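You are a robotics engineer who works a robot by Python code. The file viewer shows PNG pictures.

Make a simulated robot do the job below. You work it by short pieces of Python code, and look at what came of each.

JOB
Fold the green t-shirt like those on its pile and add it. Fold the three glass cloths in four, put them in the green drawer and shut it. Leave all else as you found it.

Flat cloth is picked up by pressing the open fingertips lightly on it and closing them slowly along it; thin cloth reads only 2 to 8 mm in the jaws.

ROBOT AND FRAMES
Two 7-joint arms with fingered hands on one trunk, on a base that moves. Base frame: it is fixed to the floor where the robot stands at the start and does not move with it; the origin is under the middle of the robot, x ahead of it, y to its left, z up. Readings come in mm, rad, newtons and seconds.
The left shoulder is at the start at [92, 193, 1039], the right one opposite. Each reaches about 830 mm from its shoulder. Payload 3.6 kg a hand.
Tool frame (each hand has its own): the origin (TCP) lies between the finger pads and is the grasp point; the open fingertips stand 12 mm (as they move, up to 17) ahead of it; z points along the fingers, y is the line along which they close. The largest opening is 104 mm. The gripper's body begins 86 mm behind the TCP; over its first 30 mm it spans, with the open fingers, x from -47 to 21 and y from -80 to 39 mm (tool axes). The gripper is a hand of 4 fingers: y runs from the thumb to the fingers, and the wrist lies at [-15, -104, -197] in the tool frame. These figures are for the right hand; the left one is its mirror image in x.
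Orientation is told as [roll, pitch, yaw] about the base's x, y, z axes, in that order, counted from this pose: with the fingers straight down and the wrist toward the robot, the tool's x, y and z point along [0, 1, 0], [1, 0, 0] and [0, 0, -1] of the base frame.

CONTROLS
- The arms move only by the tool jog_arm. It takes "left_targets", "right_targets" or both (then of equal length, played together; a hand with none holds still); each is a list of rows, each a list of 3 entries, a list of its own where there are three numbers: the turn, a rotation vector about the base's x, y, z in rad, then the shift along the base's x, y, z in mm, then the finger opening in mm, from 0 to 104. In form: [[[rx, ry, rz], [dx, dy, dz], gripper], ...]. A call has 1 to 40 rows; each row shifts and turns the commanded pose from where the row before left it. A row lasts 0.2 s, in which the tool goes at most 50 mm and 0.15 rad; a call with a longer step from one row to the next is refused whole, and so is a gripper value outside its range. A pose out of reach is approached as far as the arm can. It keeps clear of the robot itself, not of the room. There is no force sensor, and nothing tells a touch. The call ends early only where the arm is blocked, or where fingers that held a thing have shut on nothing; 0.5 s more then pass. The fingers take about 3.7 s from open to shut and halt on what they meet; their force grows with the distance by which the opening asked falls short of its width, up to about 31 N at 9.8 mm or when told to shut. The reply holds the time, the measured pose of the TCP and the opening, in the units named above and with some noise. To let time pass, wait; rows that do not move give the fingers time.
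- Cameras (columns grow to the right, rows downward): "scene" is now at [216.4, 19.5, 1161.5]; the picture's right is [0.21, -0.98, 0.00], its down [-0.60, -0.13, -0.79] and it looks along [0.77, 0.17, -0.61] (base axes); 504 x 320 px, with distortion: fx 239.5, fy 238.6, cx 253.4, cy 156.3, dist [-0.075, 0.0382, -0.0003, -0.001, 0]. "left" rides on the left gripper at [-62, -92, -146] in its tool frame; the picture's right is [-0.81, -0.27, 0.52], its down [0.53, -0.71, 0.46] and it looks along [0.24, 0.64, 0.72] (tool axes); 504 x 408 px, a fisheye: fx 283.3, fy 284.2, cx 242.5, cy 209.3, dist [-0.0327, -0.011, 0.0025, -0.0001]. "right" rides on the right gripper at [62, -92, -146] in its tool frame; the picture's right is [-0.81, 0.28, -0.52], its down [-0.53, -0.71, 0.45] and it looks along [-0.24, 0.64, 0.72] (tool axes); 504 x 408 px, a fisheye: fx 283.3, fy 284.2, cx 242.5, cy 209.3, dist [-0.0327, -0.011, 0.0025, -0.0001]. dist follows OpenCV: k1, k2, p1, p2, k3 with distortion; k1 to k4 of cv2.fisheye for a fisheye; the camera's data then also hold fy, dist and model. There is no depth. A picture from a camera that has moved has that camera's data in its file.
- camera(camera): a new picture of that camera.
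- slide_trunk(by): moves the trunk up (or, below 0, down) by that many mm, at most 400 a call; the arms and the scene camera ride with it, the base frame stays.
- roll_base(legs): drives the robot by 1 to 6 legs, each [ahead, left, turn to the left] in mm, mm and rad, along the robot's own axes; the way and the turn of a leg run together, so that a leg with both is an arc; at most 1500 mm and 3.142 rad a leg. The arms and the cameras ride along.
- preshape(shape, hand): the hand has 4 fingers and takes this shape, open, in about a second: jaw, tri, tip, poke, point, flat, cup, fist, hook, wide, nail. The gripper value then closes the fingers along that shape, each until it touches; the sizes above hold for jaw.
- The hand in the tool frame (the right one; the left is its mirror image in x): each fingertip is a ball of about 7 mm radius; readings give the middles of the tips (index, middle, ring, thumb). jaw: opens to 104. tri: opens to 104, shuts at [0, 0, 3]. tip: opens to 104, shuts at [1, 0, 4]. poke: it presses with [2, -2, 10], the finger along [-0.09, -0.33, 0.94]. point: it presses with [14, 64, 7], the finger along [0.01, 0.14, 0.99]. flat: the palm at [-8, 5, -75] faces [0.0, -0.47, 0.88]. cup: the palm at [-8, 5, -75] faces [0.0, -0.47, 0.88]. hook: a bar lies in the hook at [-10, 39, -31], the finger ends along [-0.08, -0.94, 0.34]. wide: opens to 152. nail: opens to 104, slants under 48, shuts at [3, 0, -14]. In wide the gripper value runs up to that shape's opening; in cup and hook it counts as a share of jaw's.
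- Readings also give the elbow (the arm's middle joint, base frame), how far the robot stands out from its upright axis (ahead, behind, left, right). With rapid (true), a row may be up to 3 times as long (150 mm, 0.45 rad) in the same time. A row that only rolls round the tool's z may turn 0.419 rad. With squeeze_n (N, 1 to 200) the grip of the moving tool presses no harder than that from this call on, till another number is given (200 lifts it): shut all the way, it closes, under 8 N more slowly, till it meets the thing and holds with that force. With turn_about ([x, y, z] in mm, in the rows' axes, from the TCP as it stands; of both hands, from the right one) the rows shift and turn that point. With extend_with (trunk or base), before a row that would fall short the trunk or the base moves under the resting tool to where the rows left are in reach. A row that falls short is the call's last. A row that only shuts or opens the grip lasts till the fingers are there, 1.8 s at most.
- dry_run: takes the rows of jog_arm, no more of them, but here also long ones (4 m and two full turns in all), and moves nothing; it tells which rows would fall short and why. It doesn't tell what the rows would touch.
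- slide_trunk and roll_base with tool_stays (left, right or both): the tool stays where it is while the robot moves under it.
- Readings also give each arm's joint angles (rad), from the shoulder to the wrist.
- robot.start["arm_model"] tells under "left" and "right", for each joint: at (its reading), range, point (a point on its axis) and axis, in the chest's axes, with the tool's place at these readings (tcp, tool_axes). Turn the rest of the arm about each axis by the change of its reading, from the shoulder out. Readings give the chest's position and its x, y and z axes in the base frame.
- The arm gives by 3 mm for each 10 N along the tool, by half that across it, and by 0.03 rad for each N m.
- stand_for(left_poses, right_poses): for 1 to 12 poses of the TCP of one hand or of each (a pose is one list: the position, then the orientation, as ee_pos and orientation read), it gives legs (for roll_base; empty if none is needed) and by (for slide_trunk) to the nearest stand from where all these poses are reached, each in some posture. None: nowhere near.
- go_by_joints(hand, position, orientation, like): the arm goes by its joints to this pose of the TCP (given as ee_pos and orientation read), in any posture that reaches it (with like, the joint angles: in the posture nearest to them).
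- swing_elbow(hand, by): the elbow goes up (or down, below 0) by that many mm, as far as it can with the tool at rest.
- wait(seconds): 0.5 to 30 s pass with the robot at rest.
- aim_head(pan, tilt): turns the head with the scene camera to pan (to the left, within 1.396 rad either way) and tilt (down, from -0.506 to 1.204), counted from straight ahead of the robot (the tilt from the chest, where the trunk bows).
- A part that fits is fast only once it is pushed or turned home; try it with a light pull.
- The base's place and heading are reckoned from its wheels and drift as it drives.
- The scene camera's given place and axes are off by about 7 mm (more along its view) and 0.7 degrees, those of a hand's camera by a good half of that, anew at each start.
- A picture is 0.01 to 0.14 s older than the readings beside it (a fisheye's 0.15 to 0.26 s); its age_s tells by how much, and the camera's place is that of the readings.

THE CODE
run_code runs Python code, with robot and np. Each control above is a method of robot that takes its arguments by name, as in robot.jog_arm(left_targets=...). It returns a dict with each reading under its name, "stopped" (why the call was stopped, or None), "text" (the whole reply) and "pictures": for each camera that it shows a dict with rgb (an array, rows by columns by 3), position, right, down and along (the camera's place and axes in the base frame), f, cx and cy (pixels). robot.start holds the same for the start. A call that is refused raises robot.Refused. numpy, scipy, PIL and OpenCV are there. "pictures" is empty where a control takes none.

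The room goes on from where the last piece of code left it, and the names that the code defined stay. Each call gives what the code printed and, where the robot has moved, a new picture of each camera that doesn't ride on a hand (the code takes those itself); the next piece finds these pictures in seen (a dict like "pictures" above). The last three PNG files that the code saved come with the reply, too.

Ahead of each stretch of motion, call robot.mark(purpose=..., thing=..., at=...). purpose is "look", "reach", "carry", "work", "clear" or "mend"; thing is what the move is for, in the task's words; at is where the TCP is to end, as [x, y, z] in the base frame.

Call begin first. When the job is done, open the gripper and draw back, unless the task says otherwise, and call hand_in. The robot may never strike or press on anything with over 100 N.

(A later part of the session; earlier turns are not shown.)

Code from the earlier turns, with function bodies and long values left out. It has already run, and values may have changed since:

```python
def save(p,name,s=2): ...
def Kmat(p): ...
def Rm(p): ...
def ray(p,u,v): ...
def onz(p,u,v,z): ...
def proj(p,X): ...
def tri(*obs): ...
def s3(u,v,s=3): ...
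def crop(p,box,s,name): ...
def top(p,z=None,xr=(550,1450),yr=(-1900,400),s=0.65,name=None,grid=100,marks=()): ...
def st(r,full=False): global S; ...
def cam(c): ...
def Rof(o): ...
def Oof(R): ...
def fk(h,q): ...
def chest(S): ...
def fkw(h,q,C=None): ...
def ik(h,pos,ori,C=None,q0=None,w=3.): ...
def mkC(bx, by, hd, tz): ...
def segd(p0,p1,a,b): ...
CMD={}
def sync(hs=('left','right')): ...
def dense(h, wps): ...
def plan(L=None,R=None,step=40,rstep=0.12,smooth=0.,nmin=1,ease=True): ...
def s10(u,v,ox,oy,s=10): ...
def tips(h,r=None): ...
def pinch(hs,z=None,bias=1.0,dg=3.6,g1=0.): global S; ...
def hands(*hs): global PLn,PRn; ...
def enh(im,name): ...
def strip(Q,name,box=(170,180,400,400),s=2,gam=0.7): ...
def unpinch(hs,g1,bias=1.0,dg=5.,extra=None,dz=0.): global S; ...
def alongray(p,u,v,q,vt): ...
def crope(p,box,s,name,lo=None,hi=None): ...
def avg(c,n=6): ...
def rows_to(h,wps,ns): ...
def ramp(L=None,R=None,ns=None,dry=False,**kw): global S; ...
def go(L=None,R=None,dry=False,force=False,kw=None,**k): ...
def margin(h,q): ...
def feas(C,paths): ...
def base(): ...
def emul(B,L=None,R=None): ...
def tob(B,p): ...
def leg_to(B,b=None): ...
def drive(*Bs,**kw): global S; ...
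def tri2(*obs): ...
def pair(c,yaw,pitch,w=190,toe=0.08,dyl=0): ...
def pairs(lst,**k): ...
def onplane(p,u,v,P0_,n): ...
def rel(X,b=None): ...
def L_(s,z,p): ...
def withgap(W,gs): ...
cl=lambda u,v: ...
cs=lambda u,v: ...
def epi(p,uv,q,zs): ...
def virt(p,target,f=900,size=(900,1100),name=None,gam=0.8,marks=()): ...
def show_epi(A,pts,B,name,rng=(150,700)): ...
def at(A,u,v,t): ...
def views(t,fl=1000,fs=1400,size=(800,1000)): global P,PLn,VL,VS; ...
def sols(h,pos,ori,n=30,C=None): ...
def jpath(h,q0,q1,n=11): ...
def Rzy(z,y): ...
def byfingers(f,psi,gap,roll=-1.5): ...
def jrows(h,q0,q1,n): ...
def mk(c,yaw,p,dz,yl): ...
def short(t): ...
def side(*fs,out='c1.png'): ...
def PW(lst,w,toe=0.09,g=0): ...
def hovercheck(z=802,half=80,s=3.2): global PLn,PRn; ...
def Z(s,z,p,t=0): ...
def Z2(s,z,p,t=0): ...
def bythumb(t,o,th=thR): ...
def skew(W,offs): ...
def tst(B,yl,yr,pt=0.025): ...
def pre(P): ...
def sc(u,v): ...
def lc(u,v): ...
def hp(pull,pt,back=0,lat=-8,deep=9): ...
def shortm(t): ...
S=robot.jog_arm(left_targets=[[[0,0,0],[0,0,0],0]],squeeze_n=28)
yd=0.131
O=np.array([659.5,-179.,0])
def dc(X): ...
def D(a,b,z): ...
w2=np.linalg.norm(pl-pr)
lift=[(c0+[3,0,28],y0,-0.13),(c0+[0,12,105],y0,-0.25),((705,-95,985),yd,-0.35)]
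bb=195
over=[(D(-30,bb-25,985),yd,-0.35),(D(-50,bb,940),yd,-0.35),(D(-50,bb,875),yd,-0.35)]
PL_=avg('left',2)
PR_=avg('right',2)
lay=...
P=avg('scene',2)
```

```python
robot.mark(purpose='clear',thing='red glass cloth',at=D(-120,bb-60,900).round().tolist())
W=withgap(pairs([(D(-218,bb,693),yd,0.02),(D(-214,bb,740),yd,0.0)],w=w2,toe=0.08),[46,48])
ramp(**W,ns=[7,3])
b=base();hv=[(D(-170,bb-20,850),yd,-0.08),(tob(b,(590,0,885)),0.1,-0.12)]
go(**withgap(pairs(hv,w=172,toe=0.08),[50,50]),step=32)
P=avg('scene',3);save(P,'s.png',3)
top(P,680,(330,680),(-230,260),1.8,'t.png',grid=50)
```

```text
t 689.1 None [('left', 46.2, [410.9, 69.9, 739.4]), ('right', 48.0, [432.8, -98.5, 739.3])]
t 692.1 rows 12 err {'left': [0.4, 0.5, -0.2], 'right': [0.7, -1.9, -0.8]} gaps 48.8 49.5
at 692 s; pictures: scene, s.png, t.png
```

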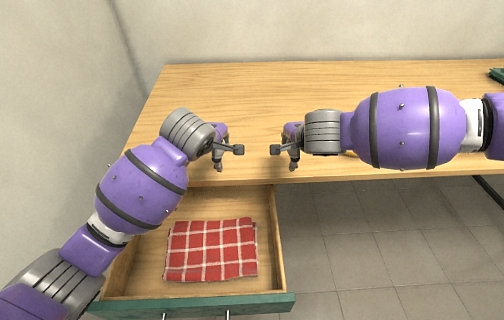

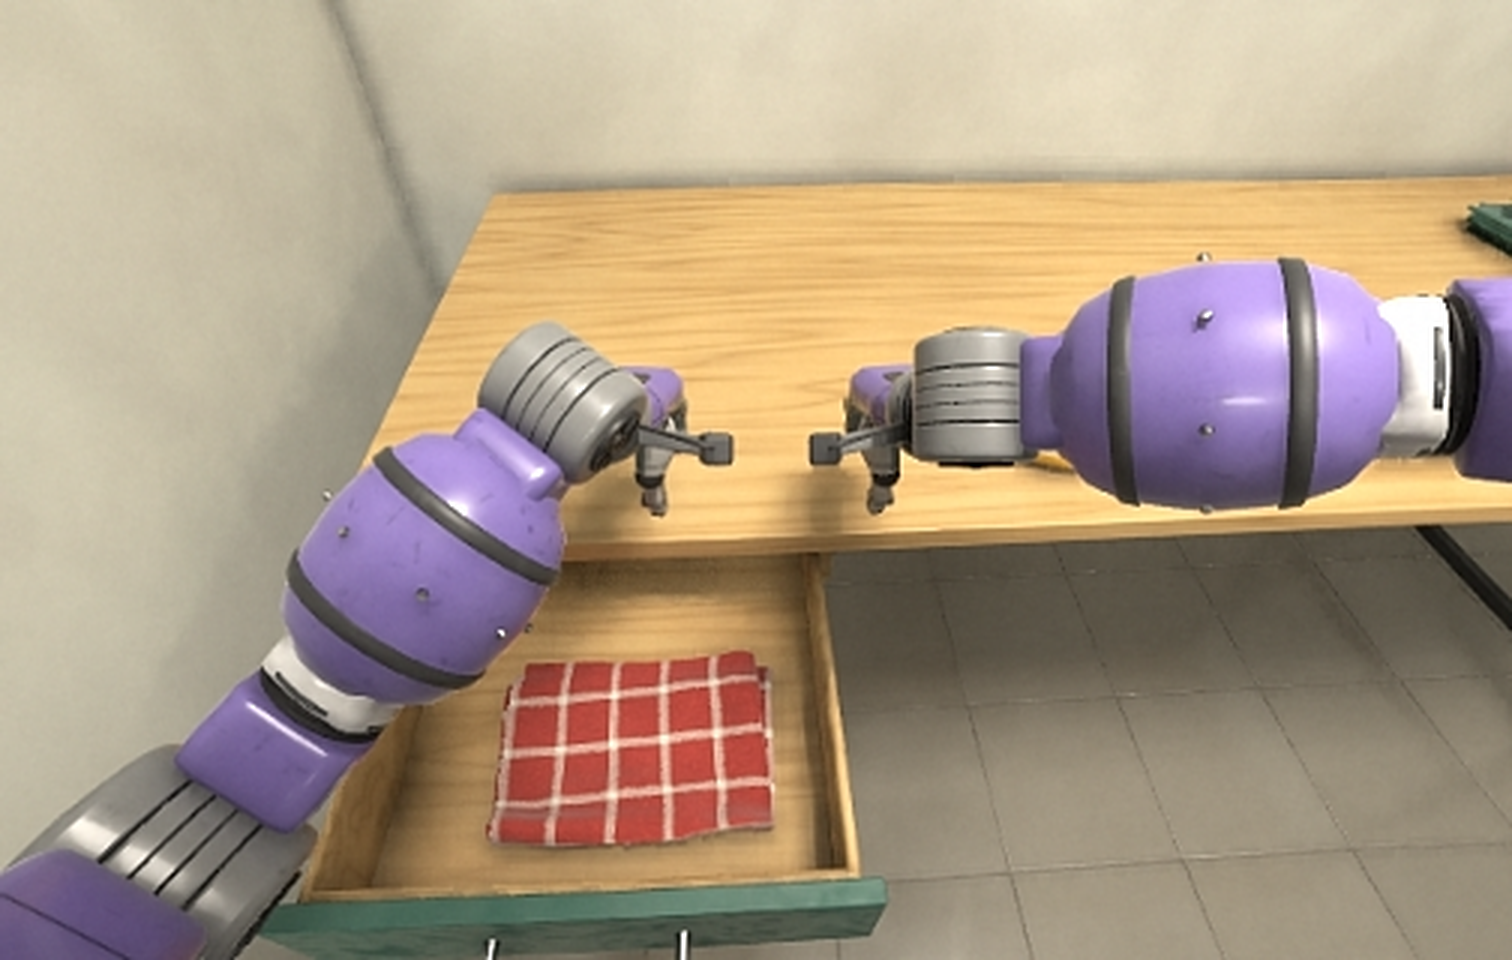

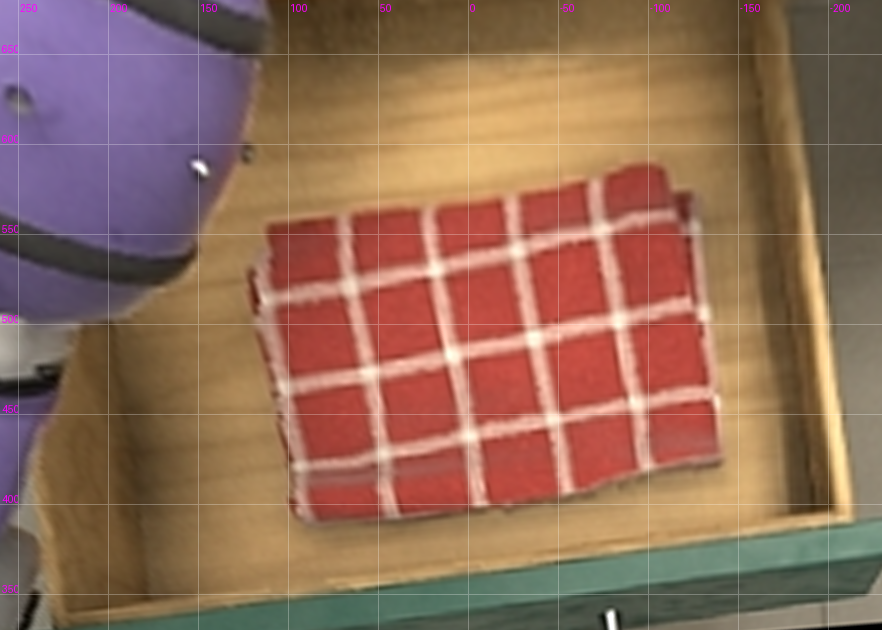

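```python
robot.mark(purpose='reach',thing='yellow glass cloth',at=[772,-478,814])
Bd=base().copy()
drive([130,-548,0.11])
P=avg('scene',3);save(P,'s.png',2)
PL_=avg('left',3);PR_=avg('right',4)
top(PL_,808,(700,980),(-640,-310),1.8,'a.png',grid=20);top(PR_,808,(700,980),(-640,-310),1.8,'b.png',grid=20);side('a.png','b.png')
save(PL_,'l.png',2)
```

```text
t 696.2 stopped None base [130.8, -545.9, 0.114] [707.5, -395.2, 884.9] [729.2, -567.7, 884.4] gaps 48.8 49.5
at 696 s; pictures: scene, s.png, c1.png, l.png
```

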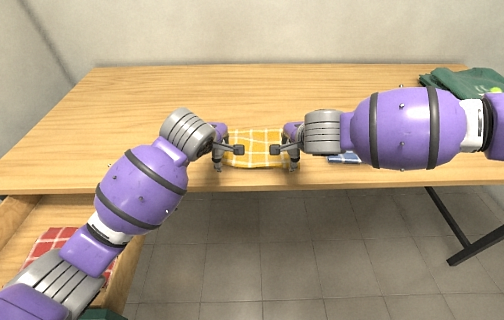

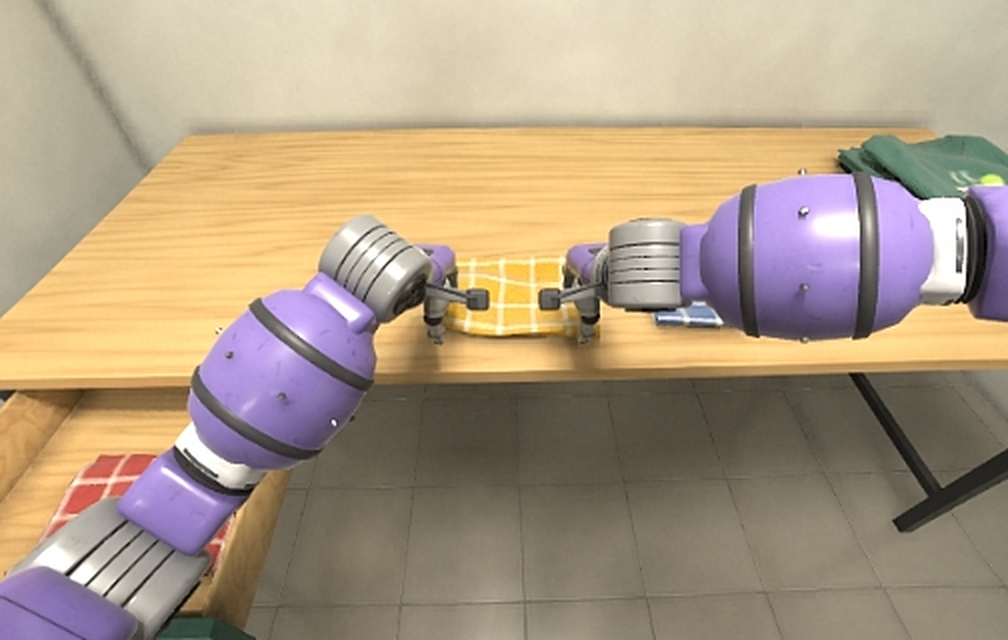

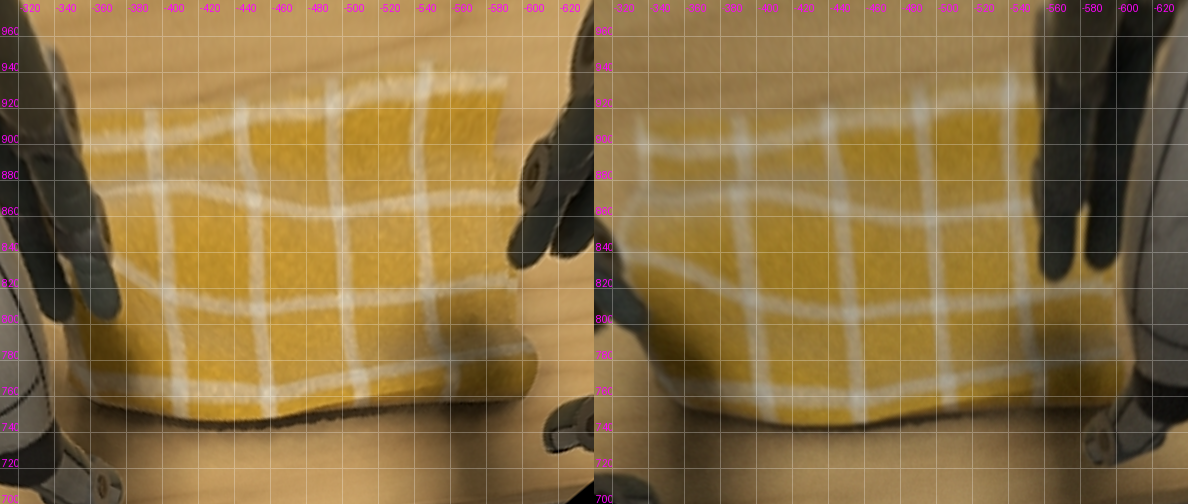

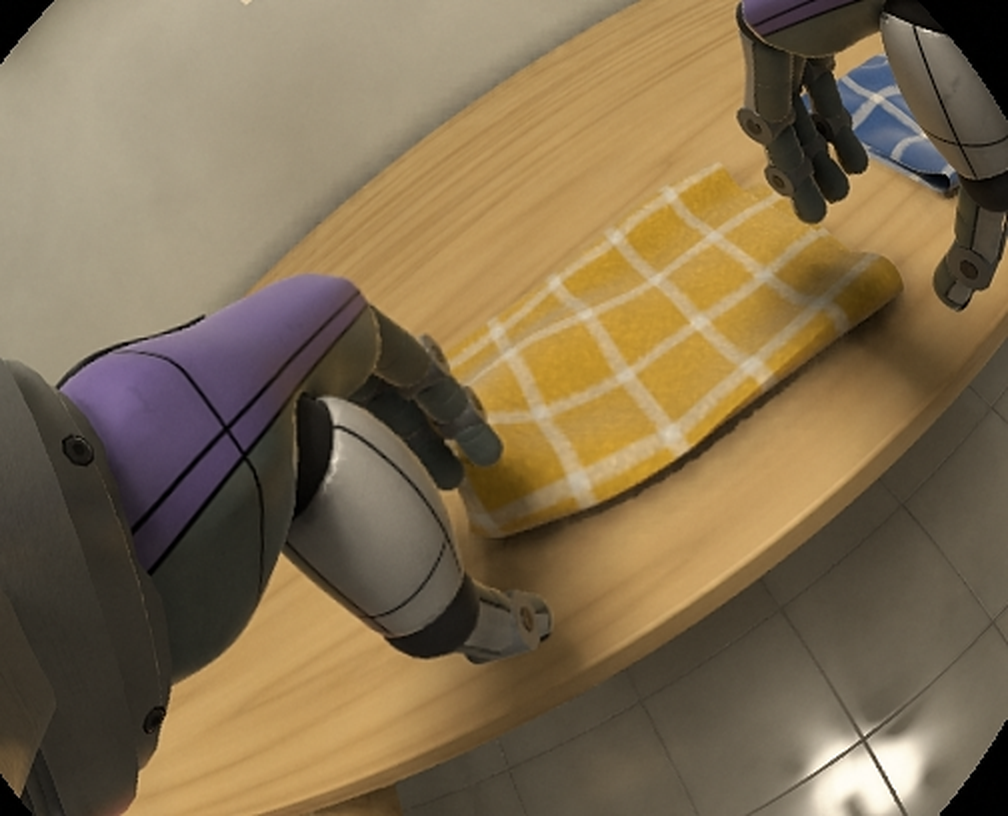

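```python
yy=0.03;uy_=np.array([np.cos(yy),np.sin(yy),0])
cy=np.array([749.5,-478,0.])+uy_*20
W=withgap(pairs([(cy+[-12,0,862],0.06,-0.11),(cy+[0,0,838],yy,-0.1)],w=171,toe=0.08),[50,50])
go(**W,step=25)
hovercheck(z=806,half=70,s=3.8);print(tips('left'),tips('right'))
```

```text
t 697.6 rows 5 err {'left': [0.7, -0.5, 0.3], 'right': [0.1, -0.0, 0.1]} gaps 48.8 49.5
[[ 800.3 -400.4  838.2]
 [ 800.5 -383.4  837.5]
 [ 801.1 -366.8  841.3]
 [ 734.7 -390.3  832.1]] [[ 803.8 -553.1  838. ]
 [ 804.8 -570.2  837.7]
 [ 806.9 -587.3  840.9]
 [ 740.  -567.1  831.7]]
at 698 s; pictures: scene, c1.png
```

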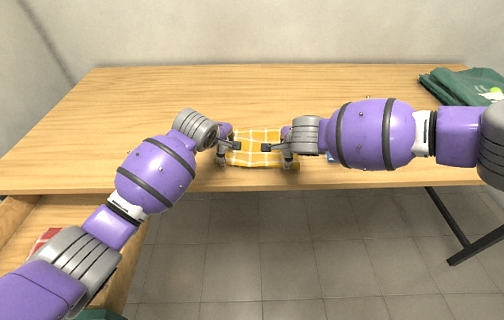

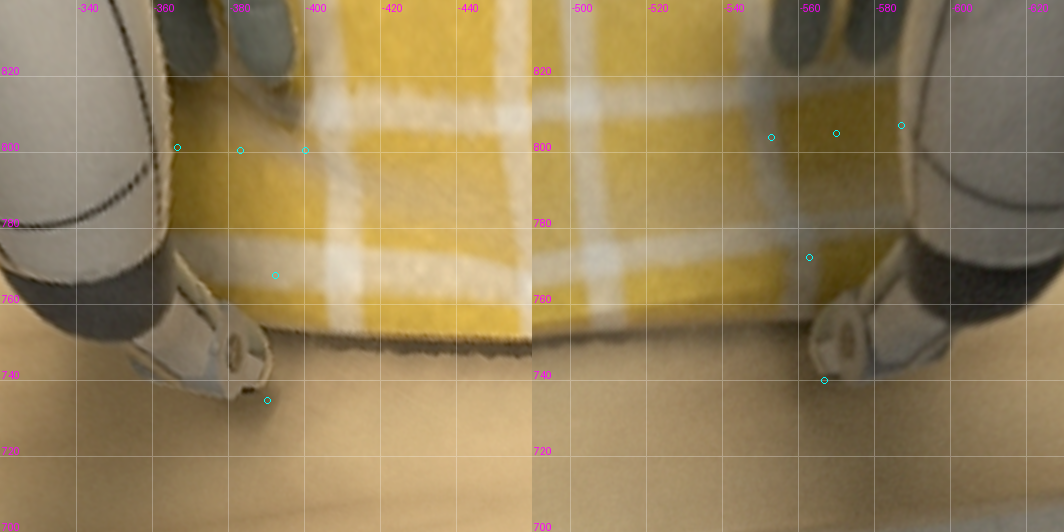

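```python
pl_=CMD['left'][0]+uy_*5;pr_=CMD['right'][0]+uy_*3;pl_[2]=pr_[2]=814
ramp(L=[(pl_+[0,0,8],CMD['left'][1],50),(pl_,CMD['left'][1],50)],R=[(pr_+[0,0,8],CMD['right'][1],50),(pr_,CMD['right'][1],50)],ns=[2,2])
pinch(['left','right'],z=813.5,bias=1,dg=3.6)
hands()
```

```text
t 698.7 None [('left', 49.0, [772.4, -392.6, 815.4]), ('right', 50.0, [775.5, -563.4, 815.6])]
t 701.8 None [('left', 11.5, [796.2, -395.4, 816.1]), ('right', 10.0, [798.2, -560.4, 815.1])]
at 702 s; pictures: scene, left.png, right.png
```

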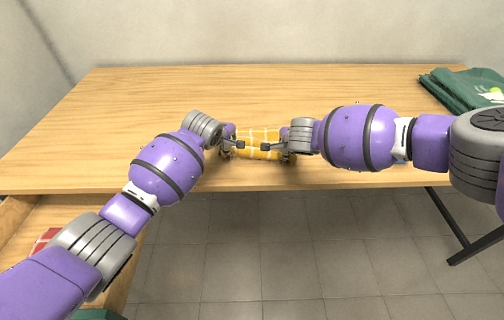

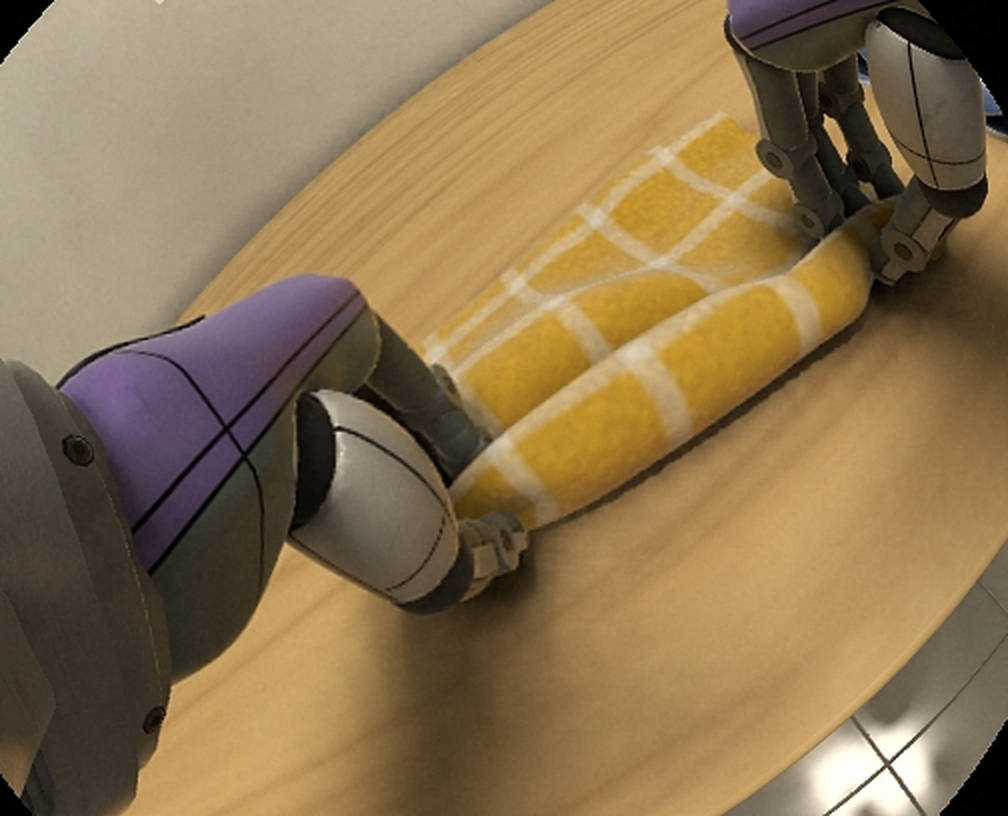

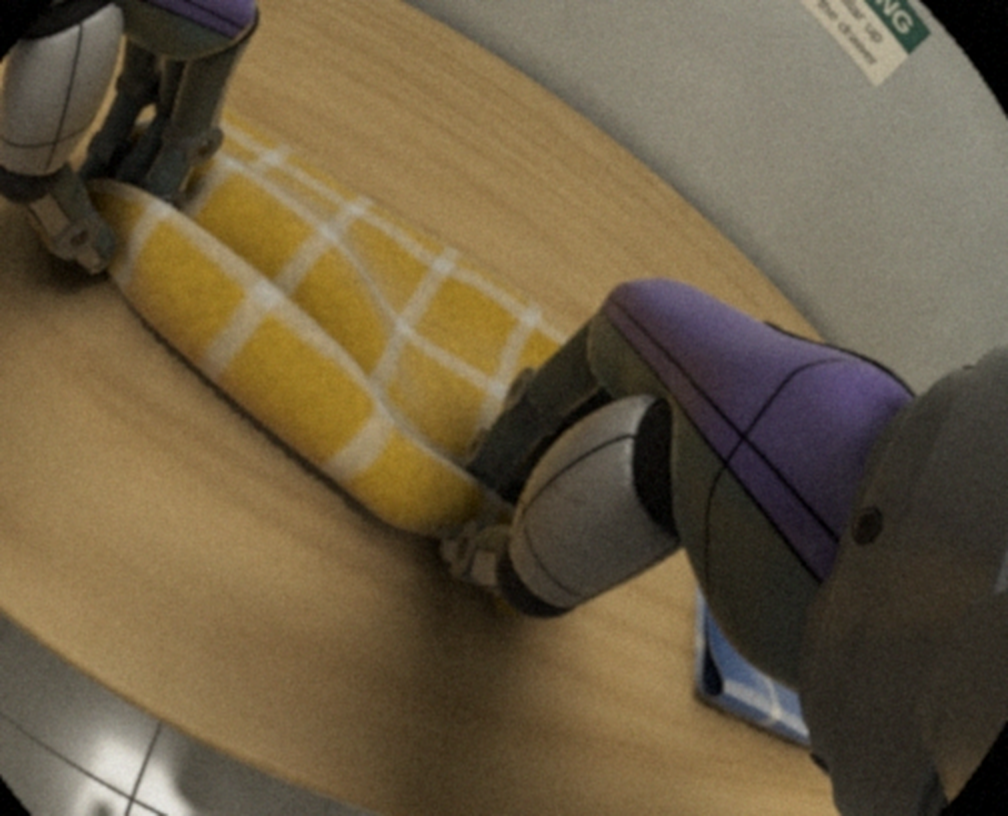

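```python
robot.mark(purpose='carry',thing='yellow glass cloth',at=D(-208,bb,705).round().tolist())
pl=CMD['left'][0].copy();pr=CMD['right'][0].copy();c0=(pl+pr)/2;w2=np.linalg.norm(pl-pr);y0=np.arctan2(*(pl-pr)[:2]*[-1,1]);print(c0,w2,y0)
b=base();cE=tob(b,(570,110,1010));print(cE)
lift=[(c0+[3,0,28],y0,-0.13),(c0+[0,10,105],y0+0.03,-0.25),((c0[0]-40,c0[1]+45,1000),0.11,-0.35),(cE,b[2]+0.043,-0.35)]
go(**PW(lift,w2,toe=0.08),step=22)
P=avg('scene',3)
hands()
```

```text
[ 796.78652655 -476.58097847  813.5       ] 167.2747304976746 0.01804333655909413
[ 684.58729354 -372.07466148 1010.        ]
t 705.4 rows 15 err {'left': [0.3, -0.1, 0.2], 'right': [-0.2, -0.1, 0.1]} gaps 7.5 9.5
at 706 s; pictures: scene, left.png, right.png
```

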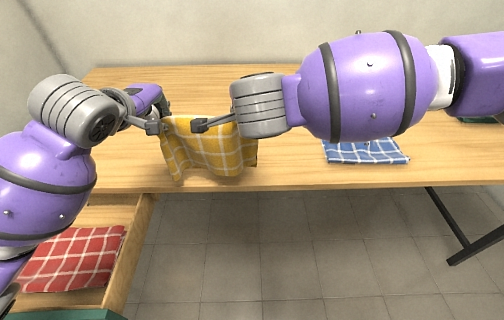

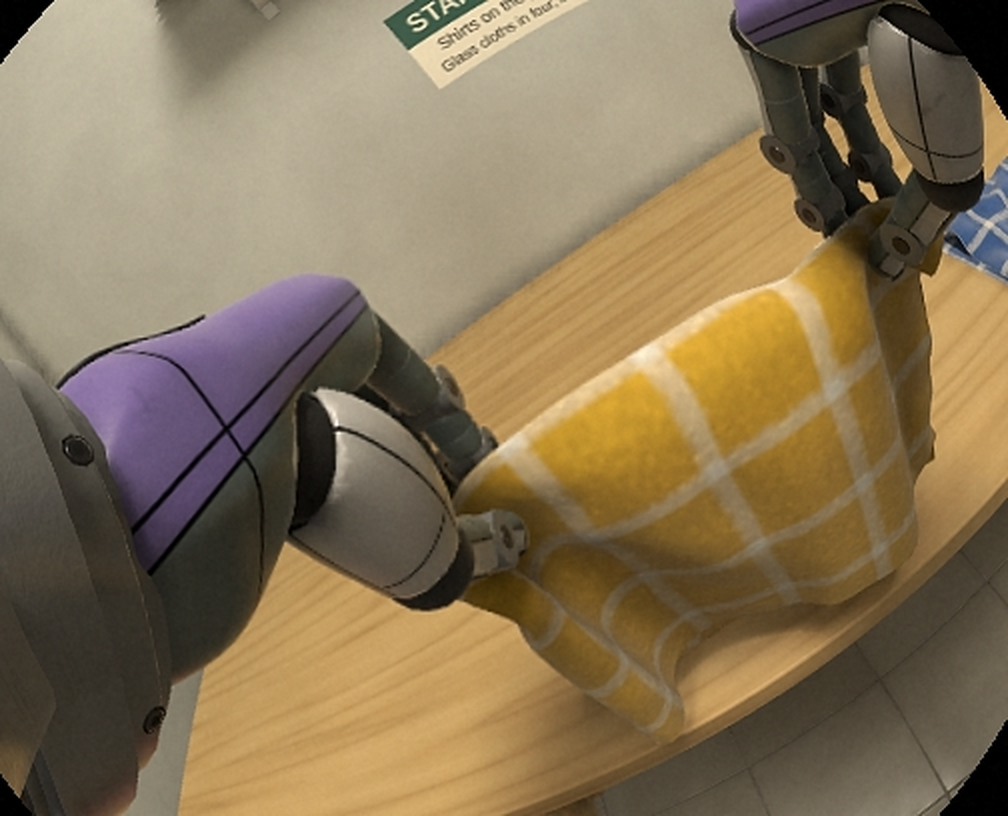

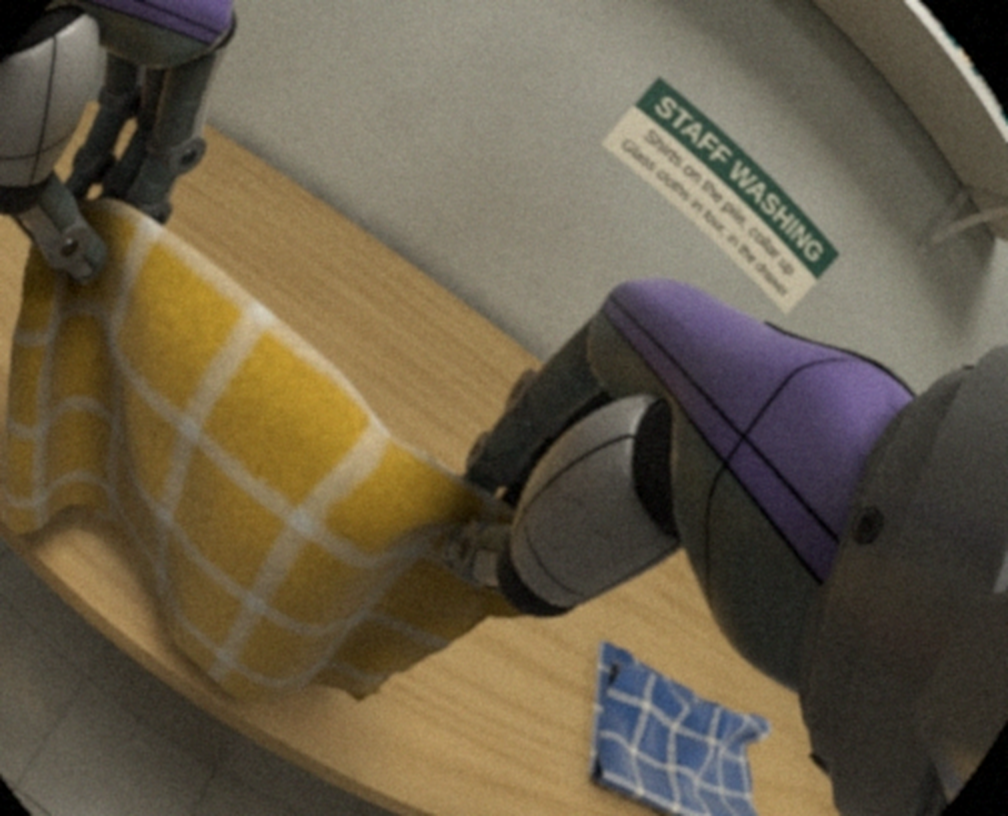

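```python
PL_=avg('left',2);PR_=avg('right',2)
def hr(X):
    c=(CMD['left'][0]+CMD['right'][0])/2;u=CMD['left'][0]-CMD['right'][0];u[2]=0;u/=np.linalg.norm(u);n=np.array([u[1],-u[0],0]);d=X-c
    return np.round([d@n,d@u,d[2]])
for a,b in(((662,728),(24,503)),((882,556),(224,665)),((779,588),(160,590)),((932,458),(362,698)),((700,618),(108,492))):
    X,e=tri((PL_,a[0]/2,a[1]/2),(PR_,b[0]/2,b[1]/2));print(hr(X),e)
virt(P,cE-[0,0,90],f=1200,size=(900,700),name='s.png')
```

```text
[ -21.   88. -144.] [2.5, 2.5]
[ -24.  -39. -130.] [0.9, 0.9]
[   0.    6. -141.] [5.2, 5.2]
[  23. -117. -171.] [0.1, 0.1]
[  -3.   46. -106.] [0.9, 0.9]
at 706 s; pictures: s.png
```

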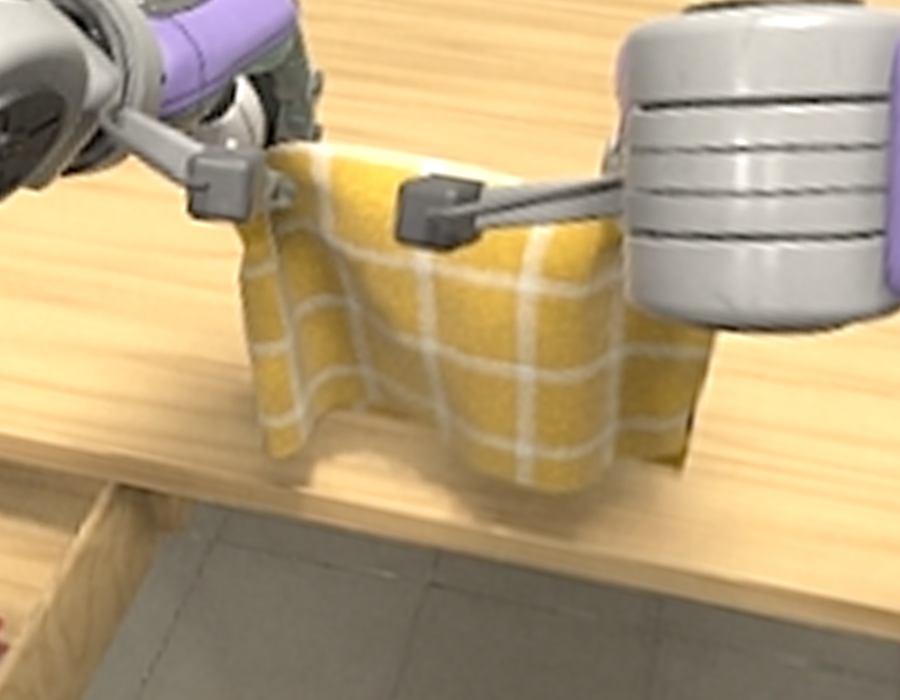

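```python
drive([56,-166,0.088])
P=avg('scene',3);save(P,'s.png',2)
for nm,uv,z in(('rimR back',(810,556),750),('rimL back',(420,570),750)): pass
top(P,760,(280,680),(-300,300),1.6,'t.png',grid=50,marks=[D(-310,-5,760),D(-310,423,760),D(-295,-5,760)])
```

```text
t 710.3 stopped None base [59.1, -163.4, 0.092] [603.4, 79.1, 1010.0] [625.7, -86.5, 1009.8] gaps 7.5 9.5
at 712 s; pictures: scene, s.png, t.png
```

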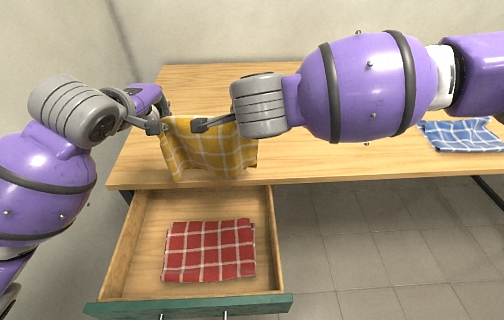

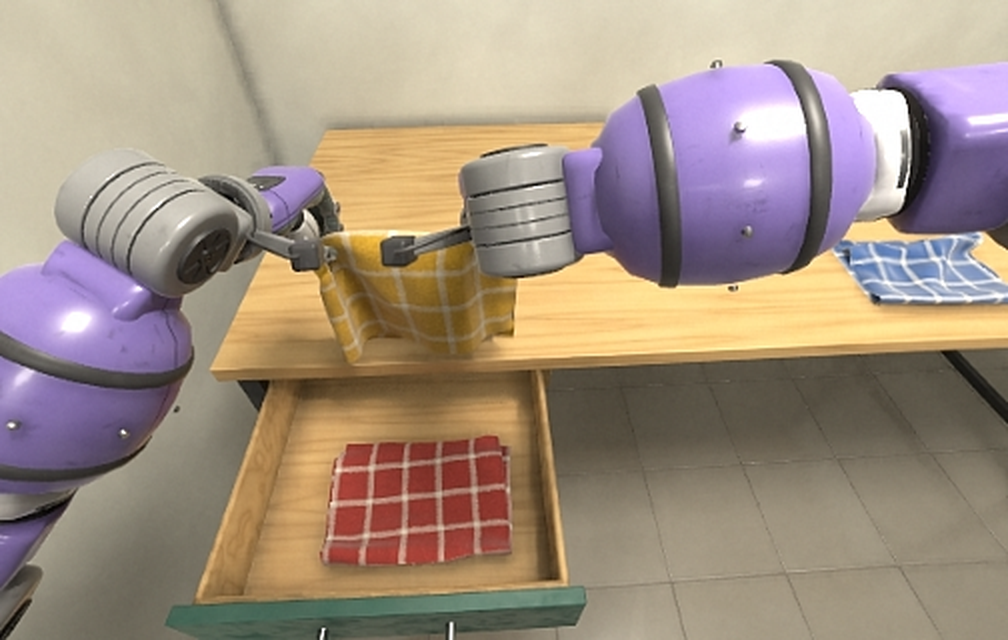

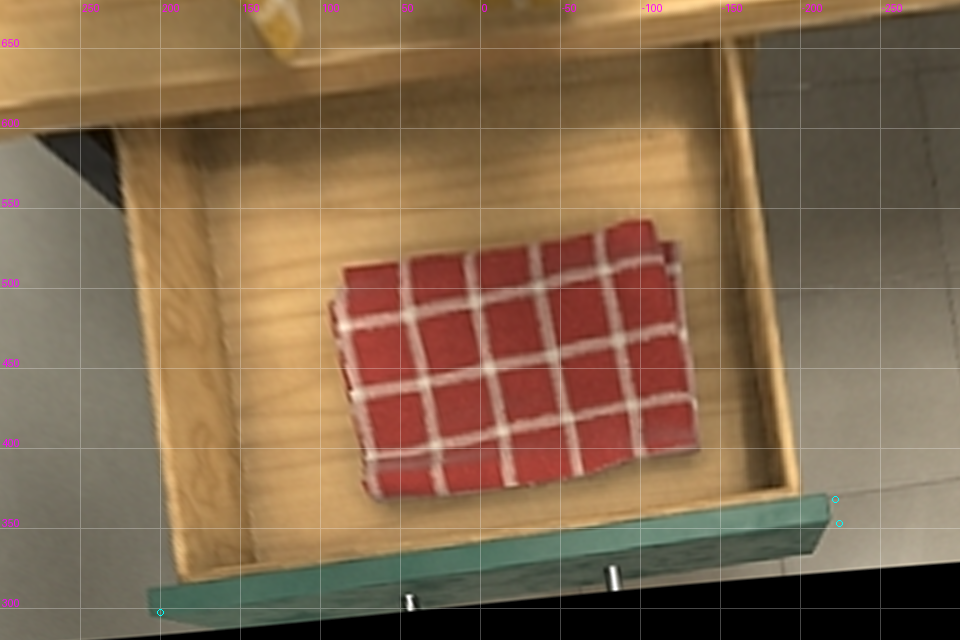

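```python
O=O+np.array([3,6,0.])
bb=197
W=PW([(D(-55,bb,985),yd,-0.35)],w2+5,toe=0.08);W_=PW([(D(-55,bb,915),yd,-0.35),(D(-38,bb,862),yd,-0.35)],w2+12,toe=0.08)
go(L=W['L']+W_['L'],R=W['R']+W_['R'],step=20)
st(S)
hands()
```

```text
t 713.9 rows 10 err {'left': [0.2, -1.7, -0.7], 'right': [-1.0, 2.5, -0.4]} gaps 7.2 9.5
t 713.9 stopped None
left [587.6, 104.5, 861.3] [0.0, -0.351, 0.049] gap 7.2 q [0.599, 0.613, -0.328, 1.979, 0.185, -0.979, 0.552] elb [156.0, 211.0, 949.0]
right [609.8, -69.0, 861.6] [0.002, -0.347, 0.215] gap 9.5 q [1.841, 0.267, -1.998, 1.733, 0.237, -1.234, 1.874] elb [444.0, -379.0, 1138.0]
base [59.1, -163.2, 0.092] out [600.0, 260.0, 440.0, 310.0] chest [102.8, -159.7, 1210.3] [0.9013, 0.0816, -0.4255] trunk [-433.0, 103.0]
at 715 s; pictures: scene, left.png, right.png
```

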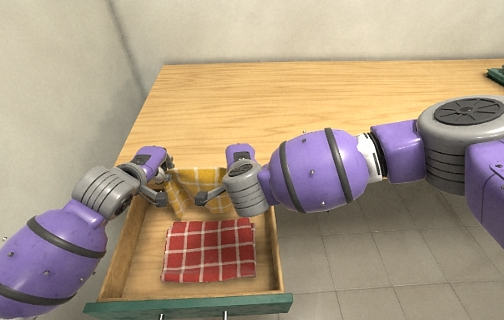

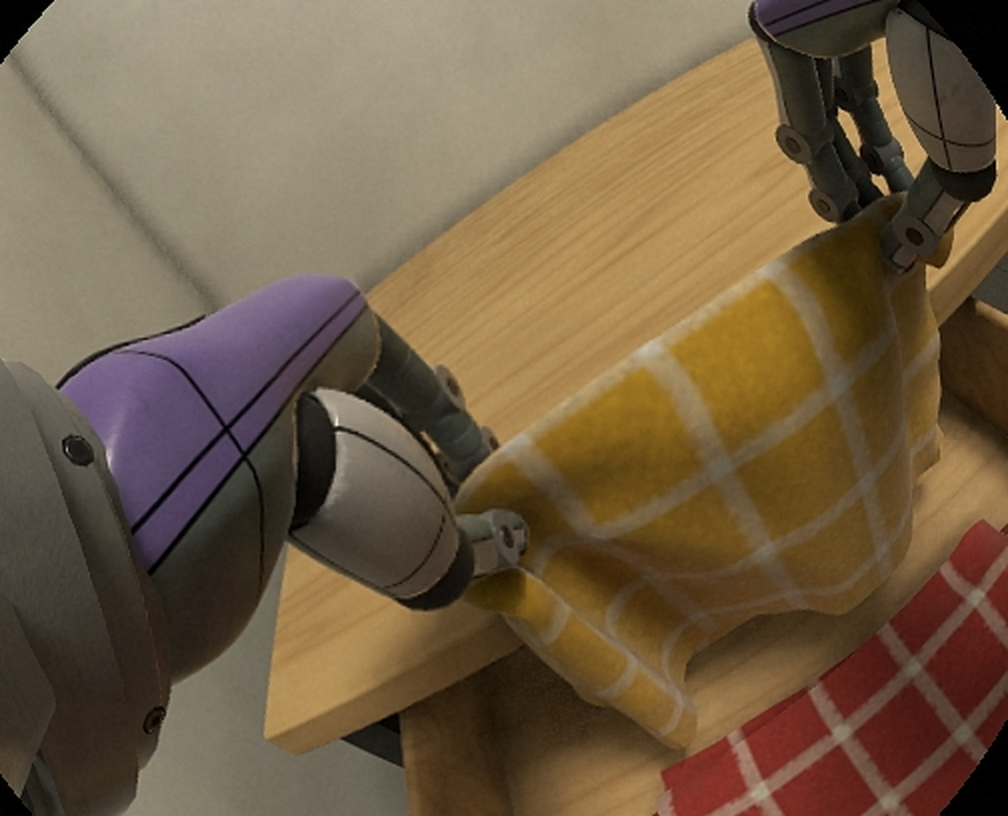

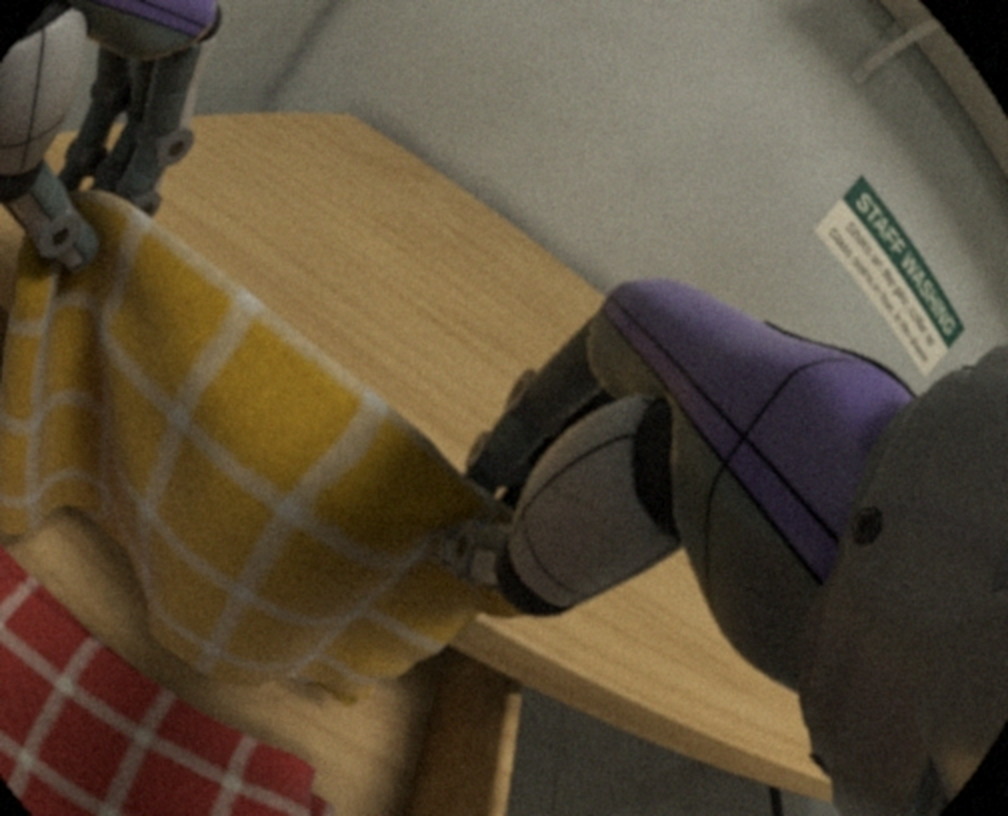

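```python
lay=[(D(-40,bb,836),yd,-0.35),(D(-84,bb,818),yd,-0.32),(D(-130,bb,781),yd,-0.24),(D(-167,bb,740),yd,-0.13),(D(-186,bb,710),yd,-0.05)]
go(**PW(lay,w2+6,toe=0.08),step=16)
P=avg('scene',2)
hands()
```

```text
t 718.0 rows 15 err {'left': [0.3, -0.1, -0.4], 'right': [0.4, 0.9, 0.1]} gaps 7.2 9.2
at 718 s; pictures: scene, left.png, right.png
```

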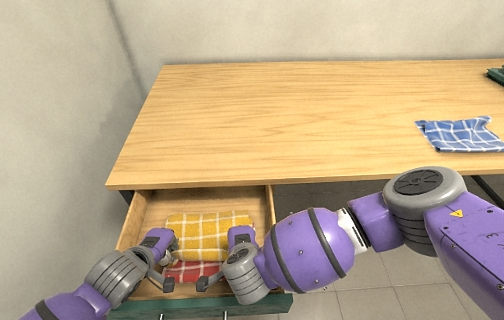

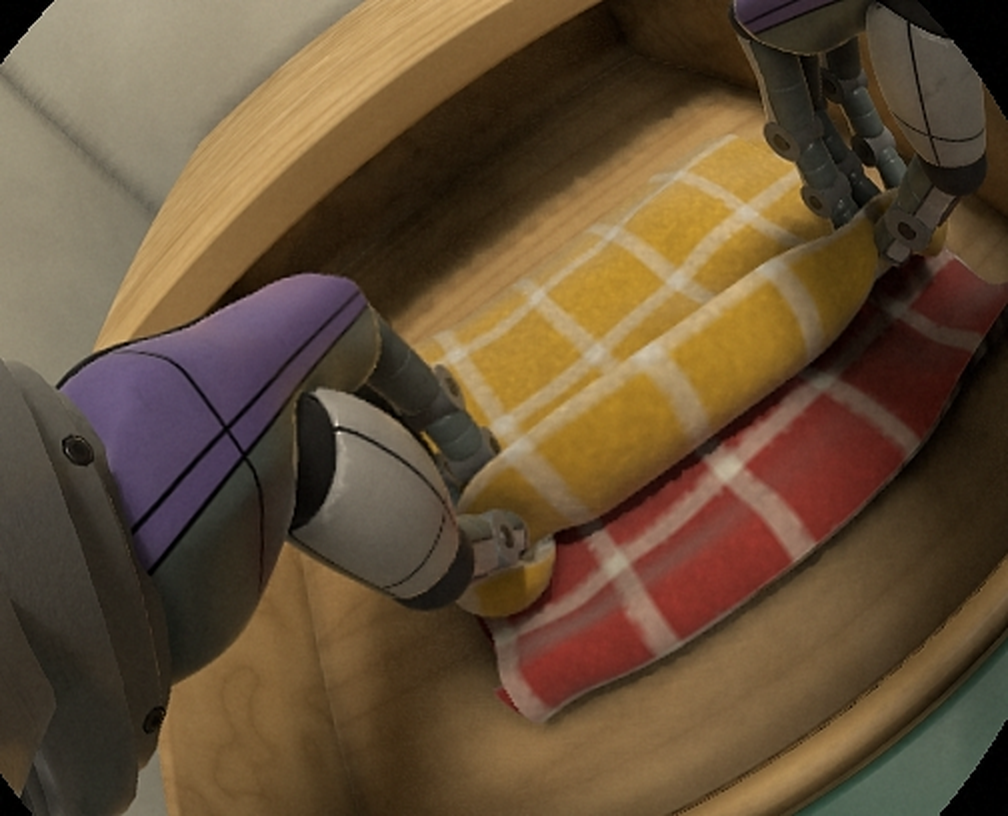

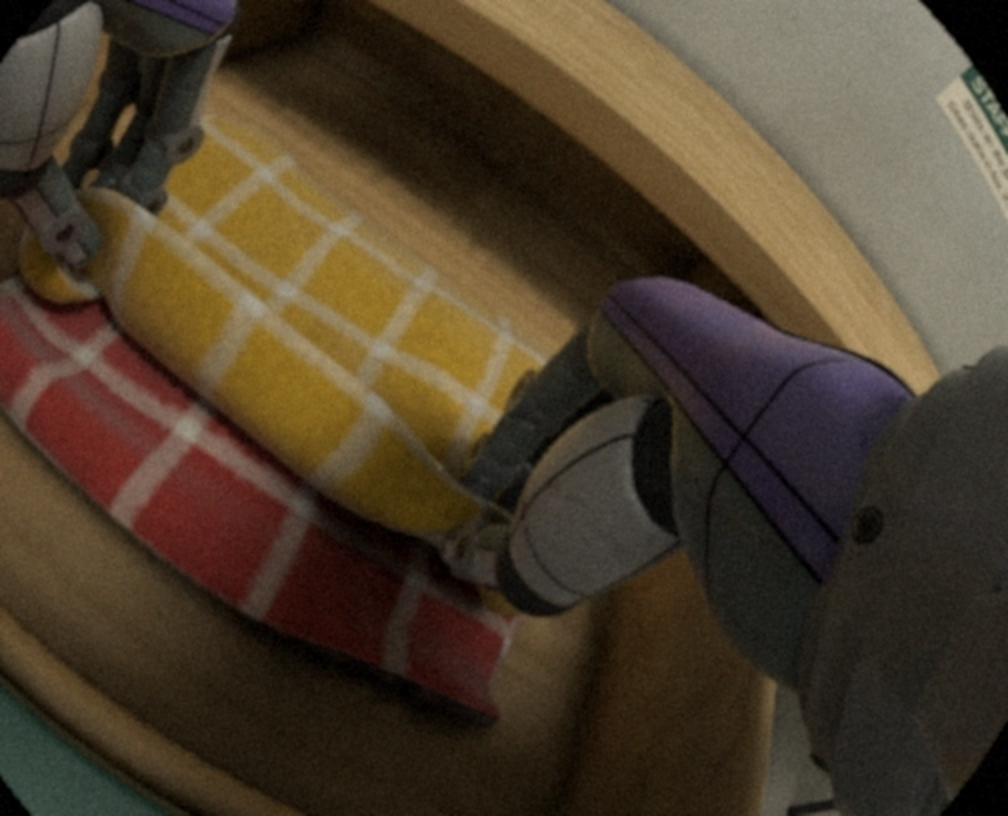

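```python
robot.mark(purpose='clear',thing='yellow glass cloth',at=D(-120,bb-60,900).round().tolist())
W=withgap(pairs([(D(-196,bb,711),yd,-0.03),(D(-208,bb,713),yd,0.02),(D(-208,bb,765),yd,0.0)],w=w2+6,toe=0.08),[0,50,50])
ramp(**W,ns=[1,7,3])
PL_=avg('left',3);PR_=avg('right',3);save(PL_,'l.png',2);save(PR_,'r.png',2)
P=avg('scene',3);virt(P,D(-130,bb,690),f=1500,size=(1000,700),name='s.png')
```

```text
t 720.7 None [('left', 49.0, [419.2, 80.8, 765.2]), ('right', 48.0, [441.8, -89.9, 765.1])]
at 721 s; pictures: scene, l.png, r.png, s.png
```

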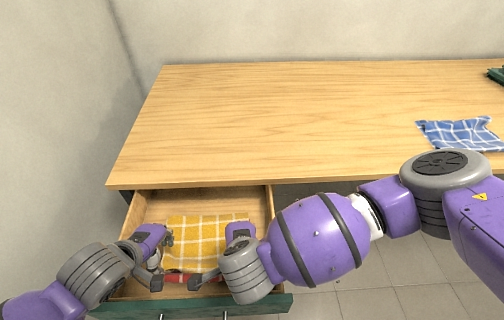

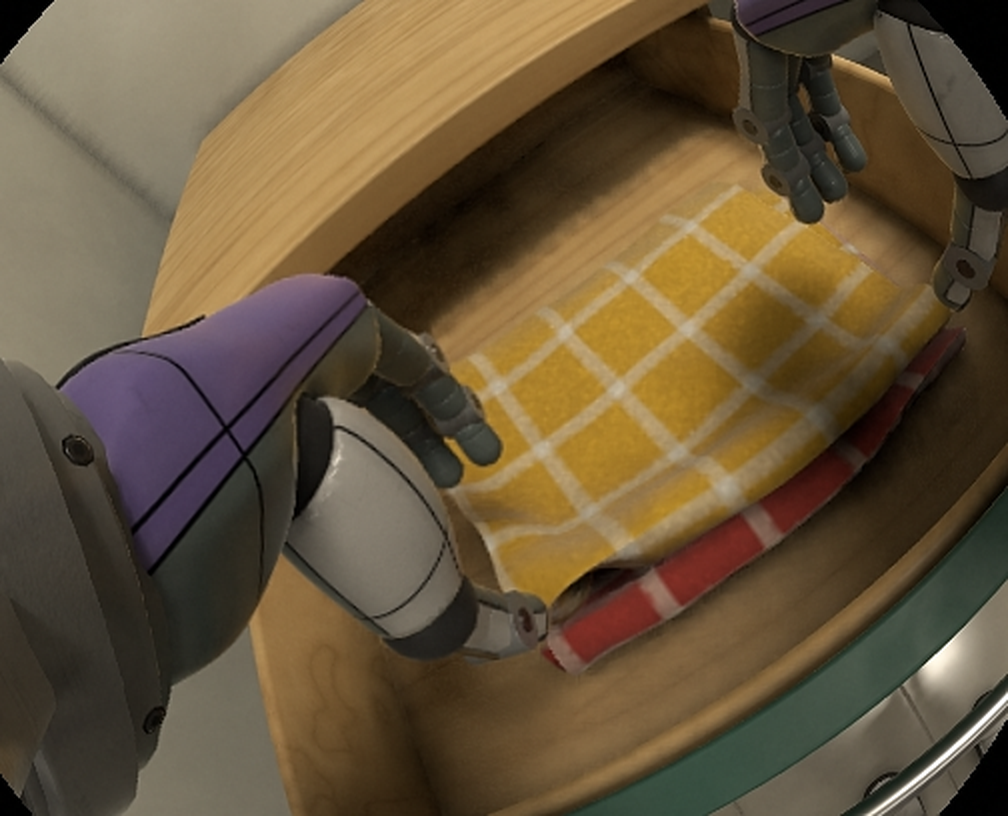

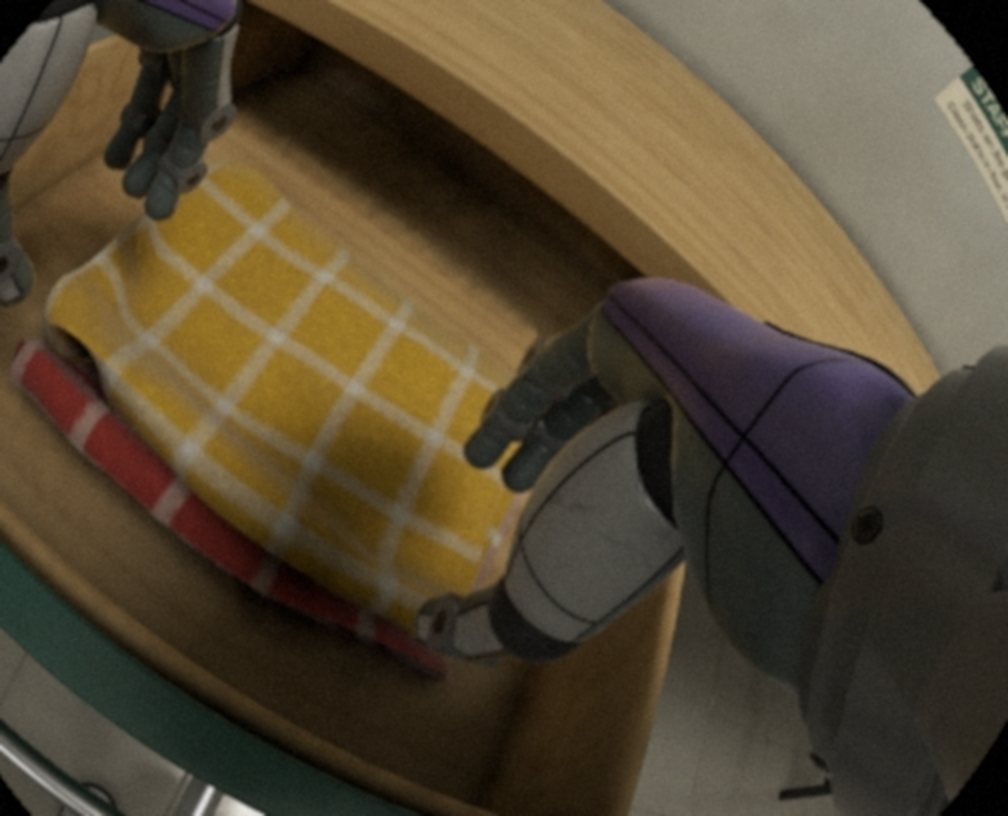

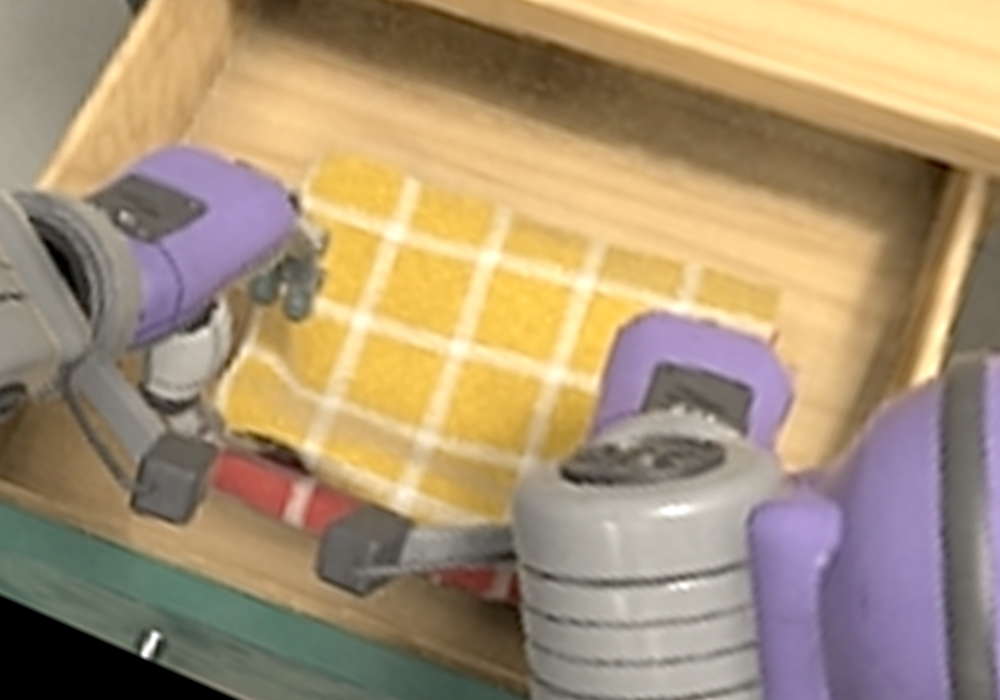

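```python
for a,b in(((590,515),(146,335)),((690,450),(225,405)),((622,388),(275,337)),((725,487),(187,452)),((543,452),(205,285)),((497,538),(103,260)),((562,332),(327,275)),((815,413),(283,533)),((628,553),(108,370)),((662,595),(92,420)),((493,385),(260,232))):
    X,e=tri((PL_,a[0]/2,a[1]/2),(PR_,b[0]/2,b[1]/2));print(a,dc(X),e)
```

```text
(590, 515) [-191.2  263.   699.4] [0.3, 0.3]
(690, 450) [-194.1  213.   700.5] [0.6, 0.6]
(622, 388) [-141.4  219.9  690.5] [0.6, 0.6]
(725, 487) [-222.   211.1  707.3] [1.5, 1.5]
(543, 452) [-135.9  270.8  680.4] [0.1, 0.1]
(497, 538) [-187.1  298.1  718.8] [0.5, 0.5]
(562, 332) [-77.1 226.7 680.7] [0.5, 0.5]
(815, 413) [-220.9  162.5  701.7] [3.1, 3.1]
(628, 553) [-224.   254.6  718.8] [0.1, 0.1]
(662, 595) [-236.9  254.4  695.5] [1.0, 1.0]
(493, 385) [-78.6 276.4 679.6] [1.9, 1.9]
at 721 s; pictures: none, as the robot has not moved
```

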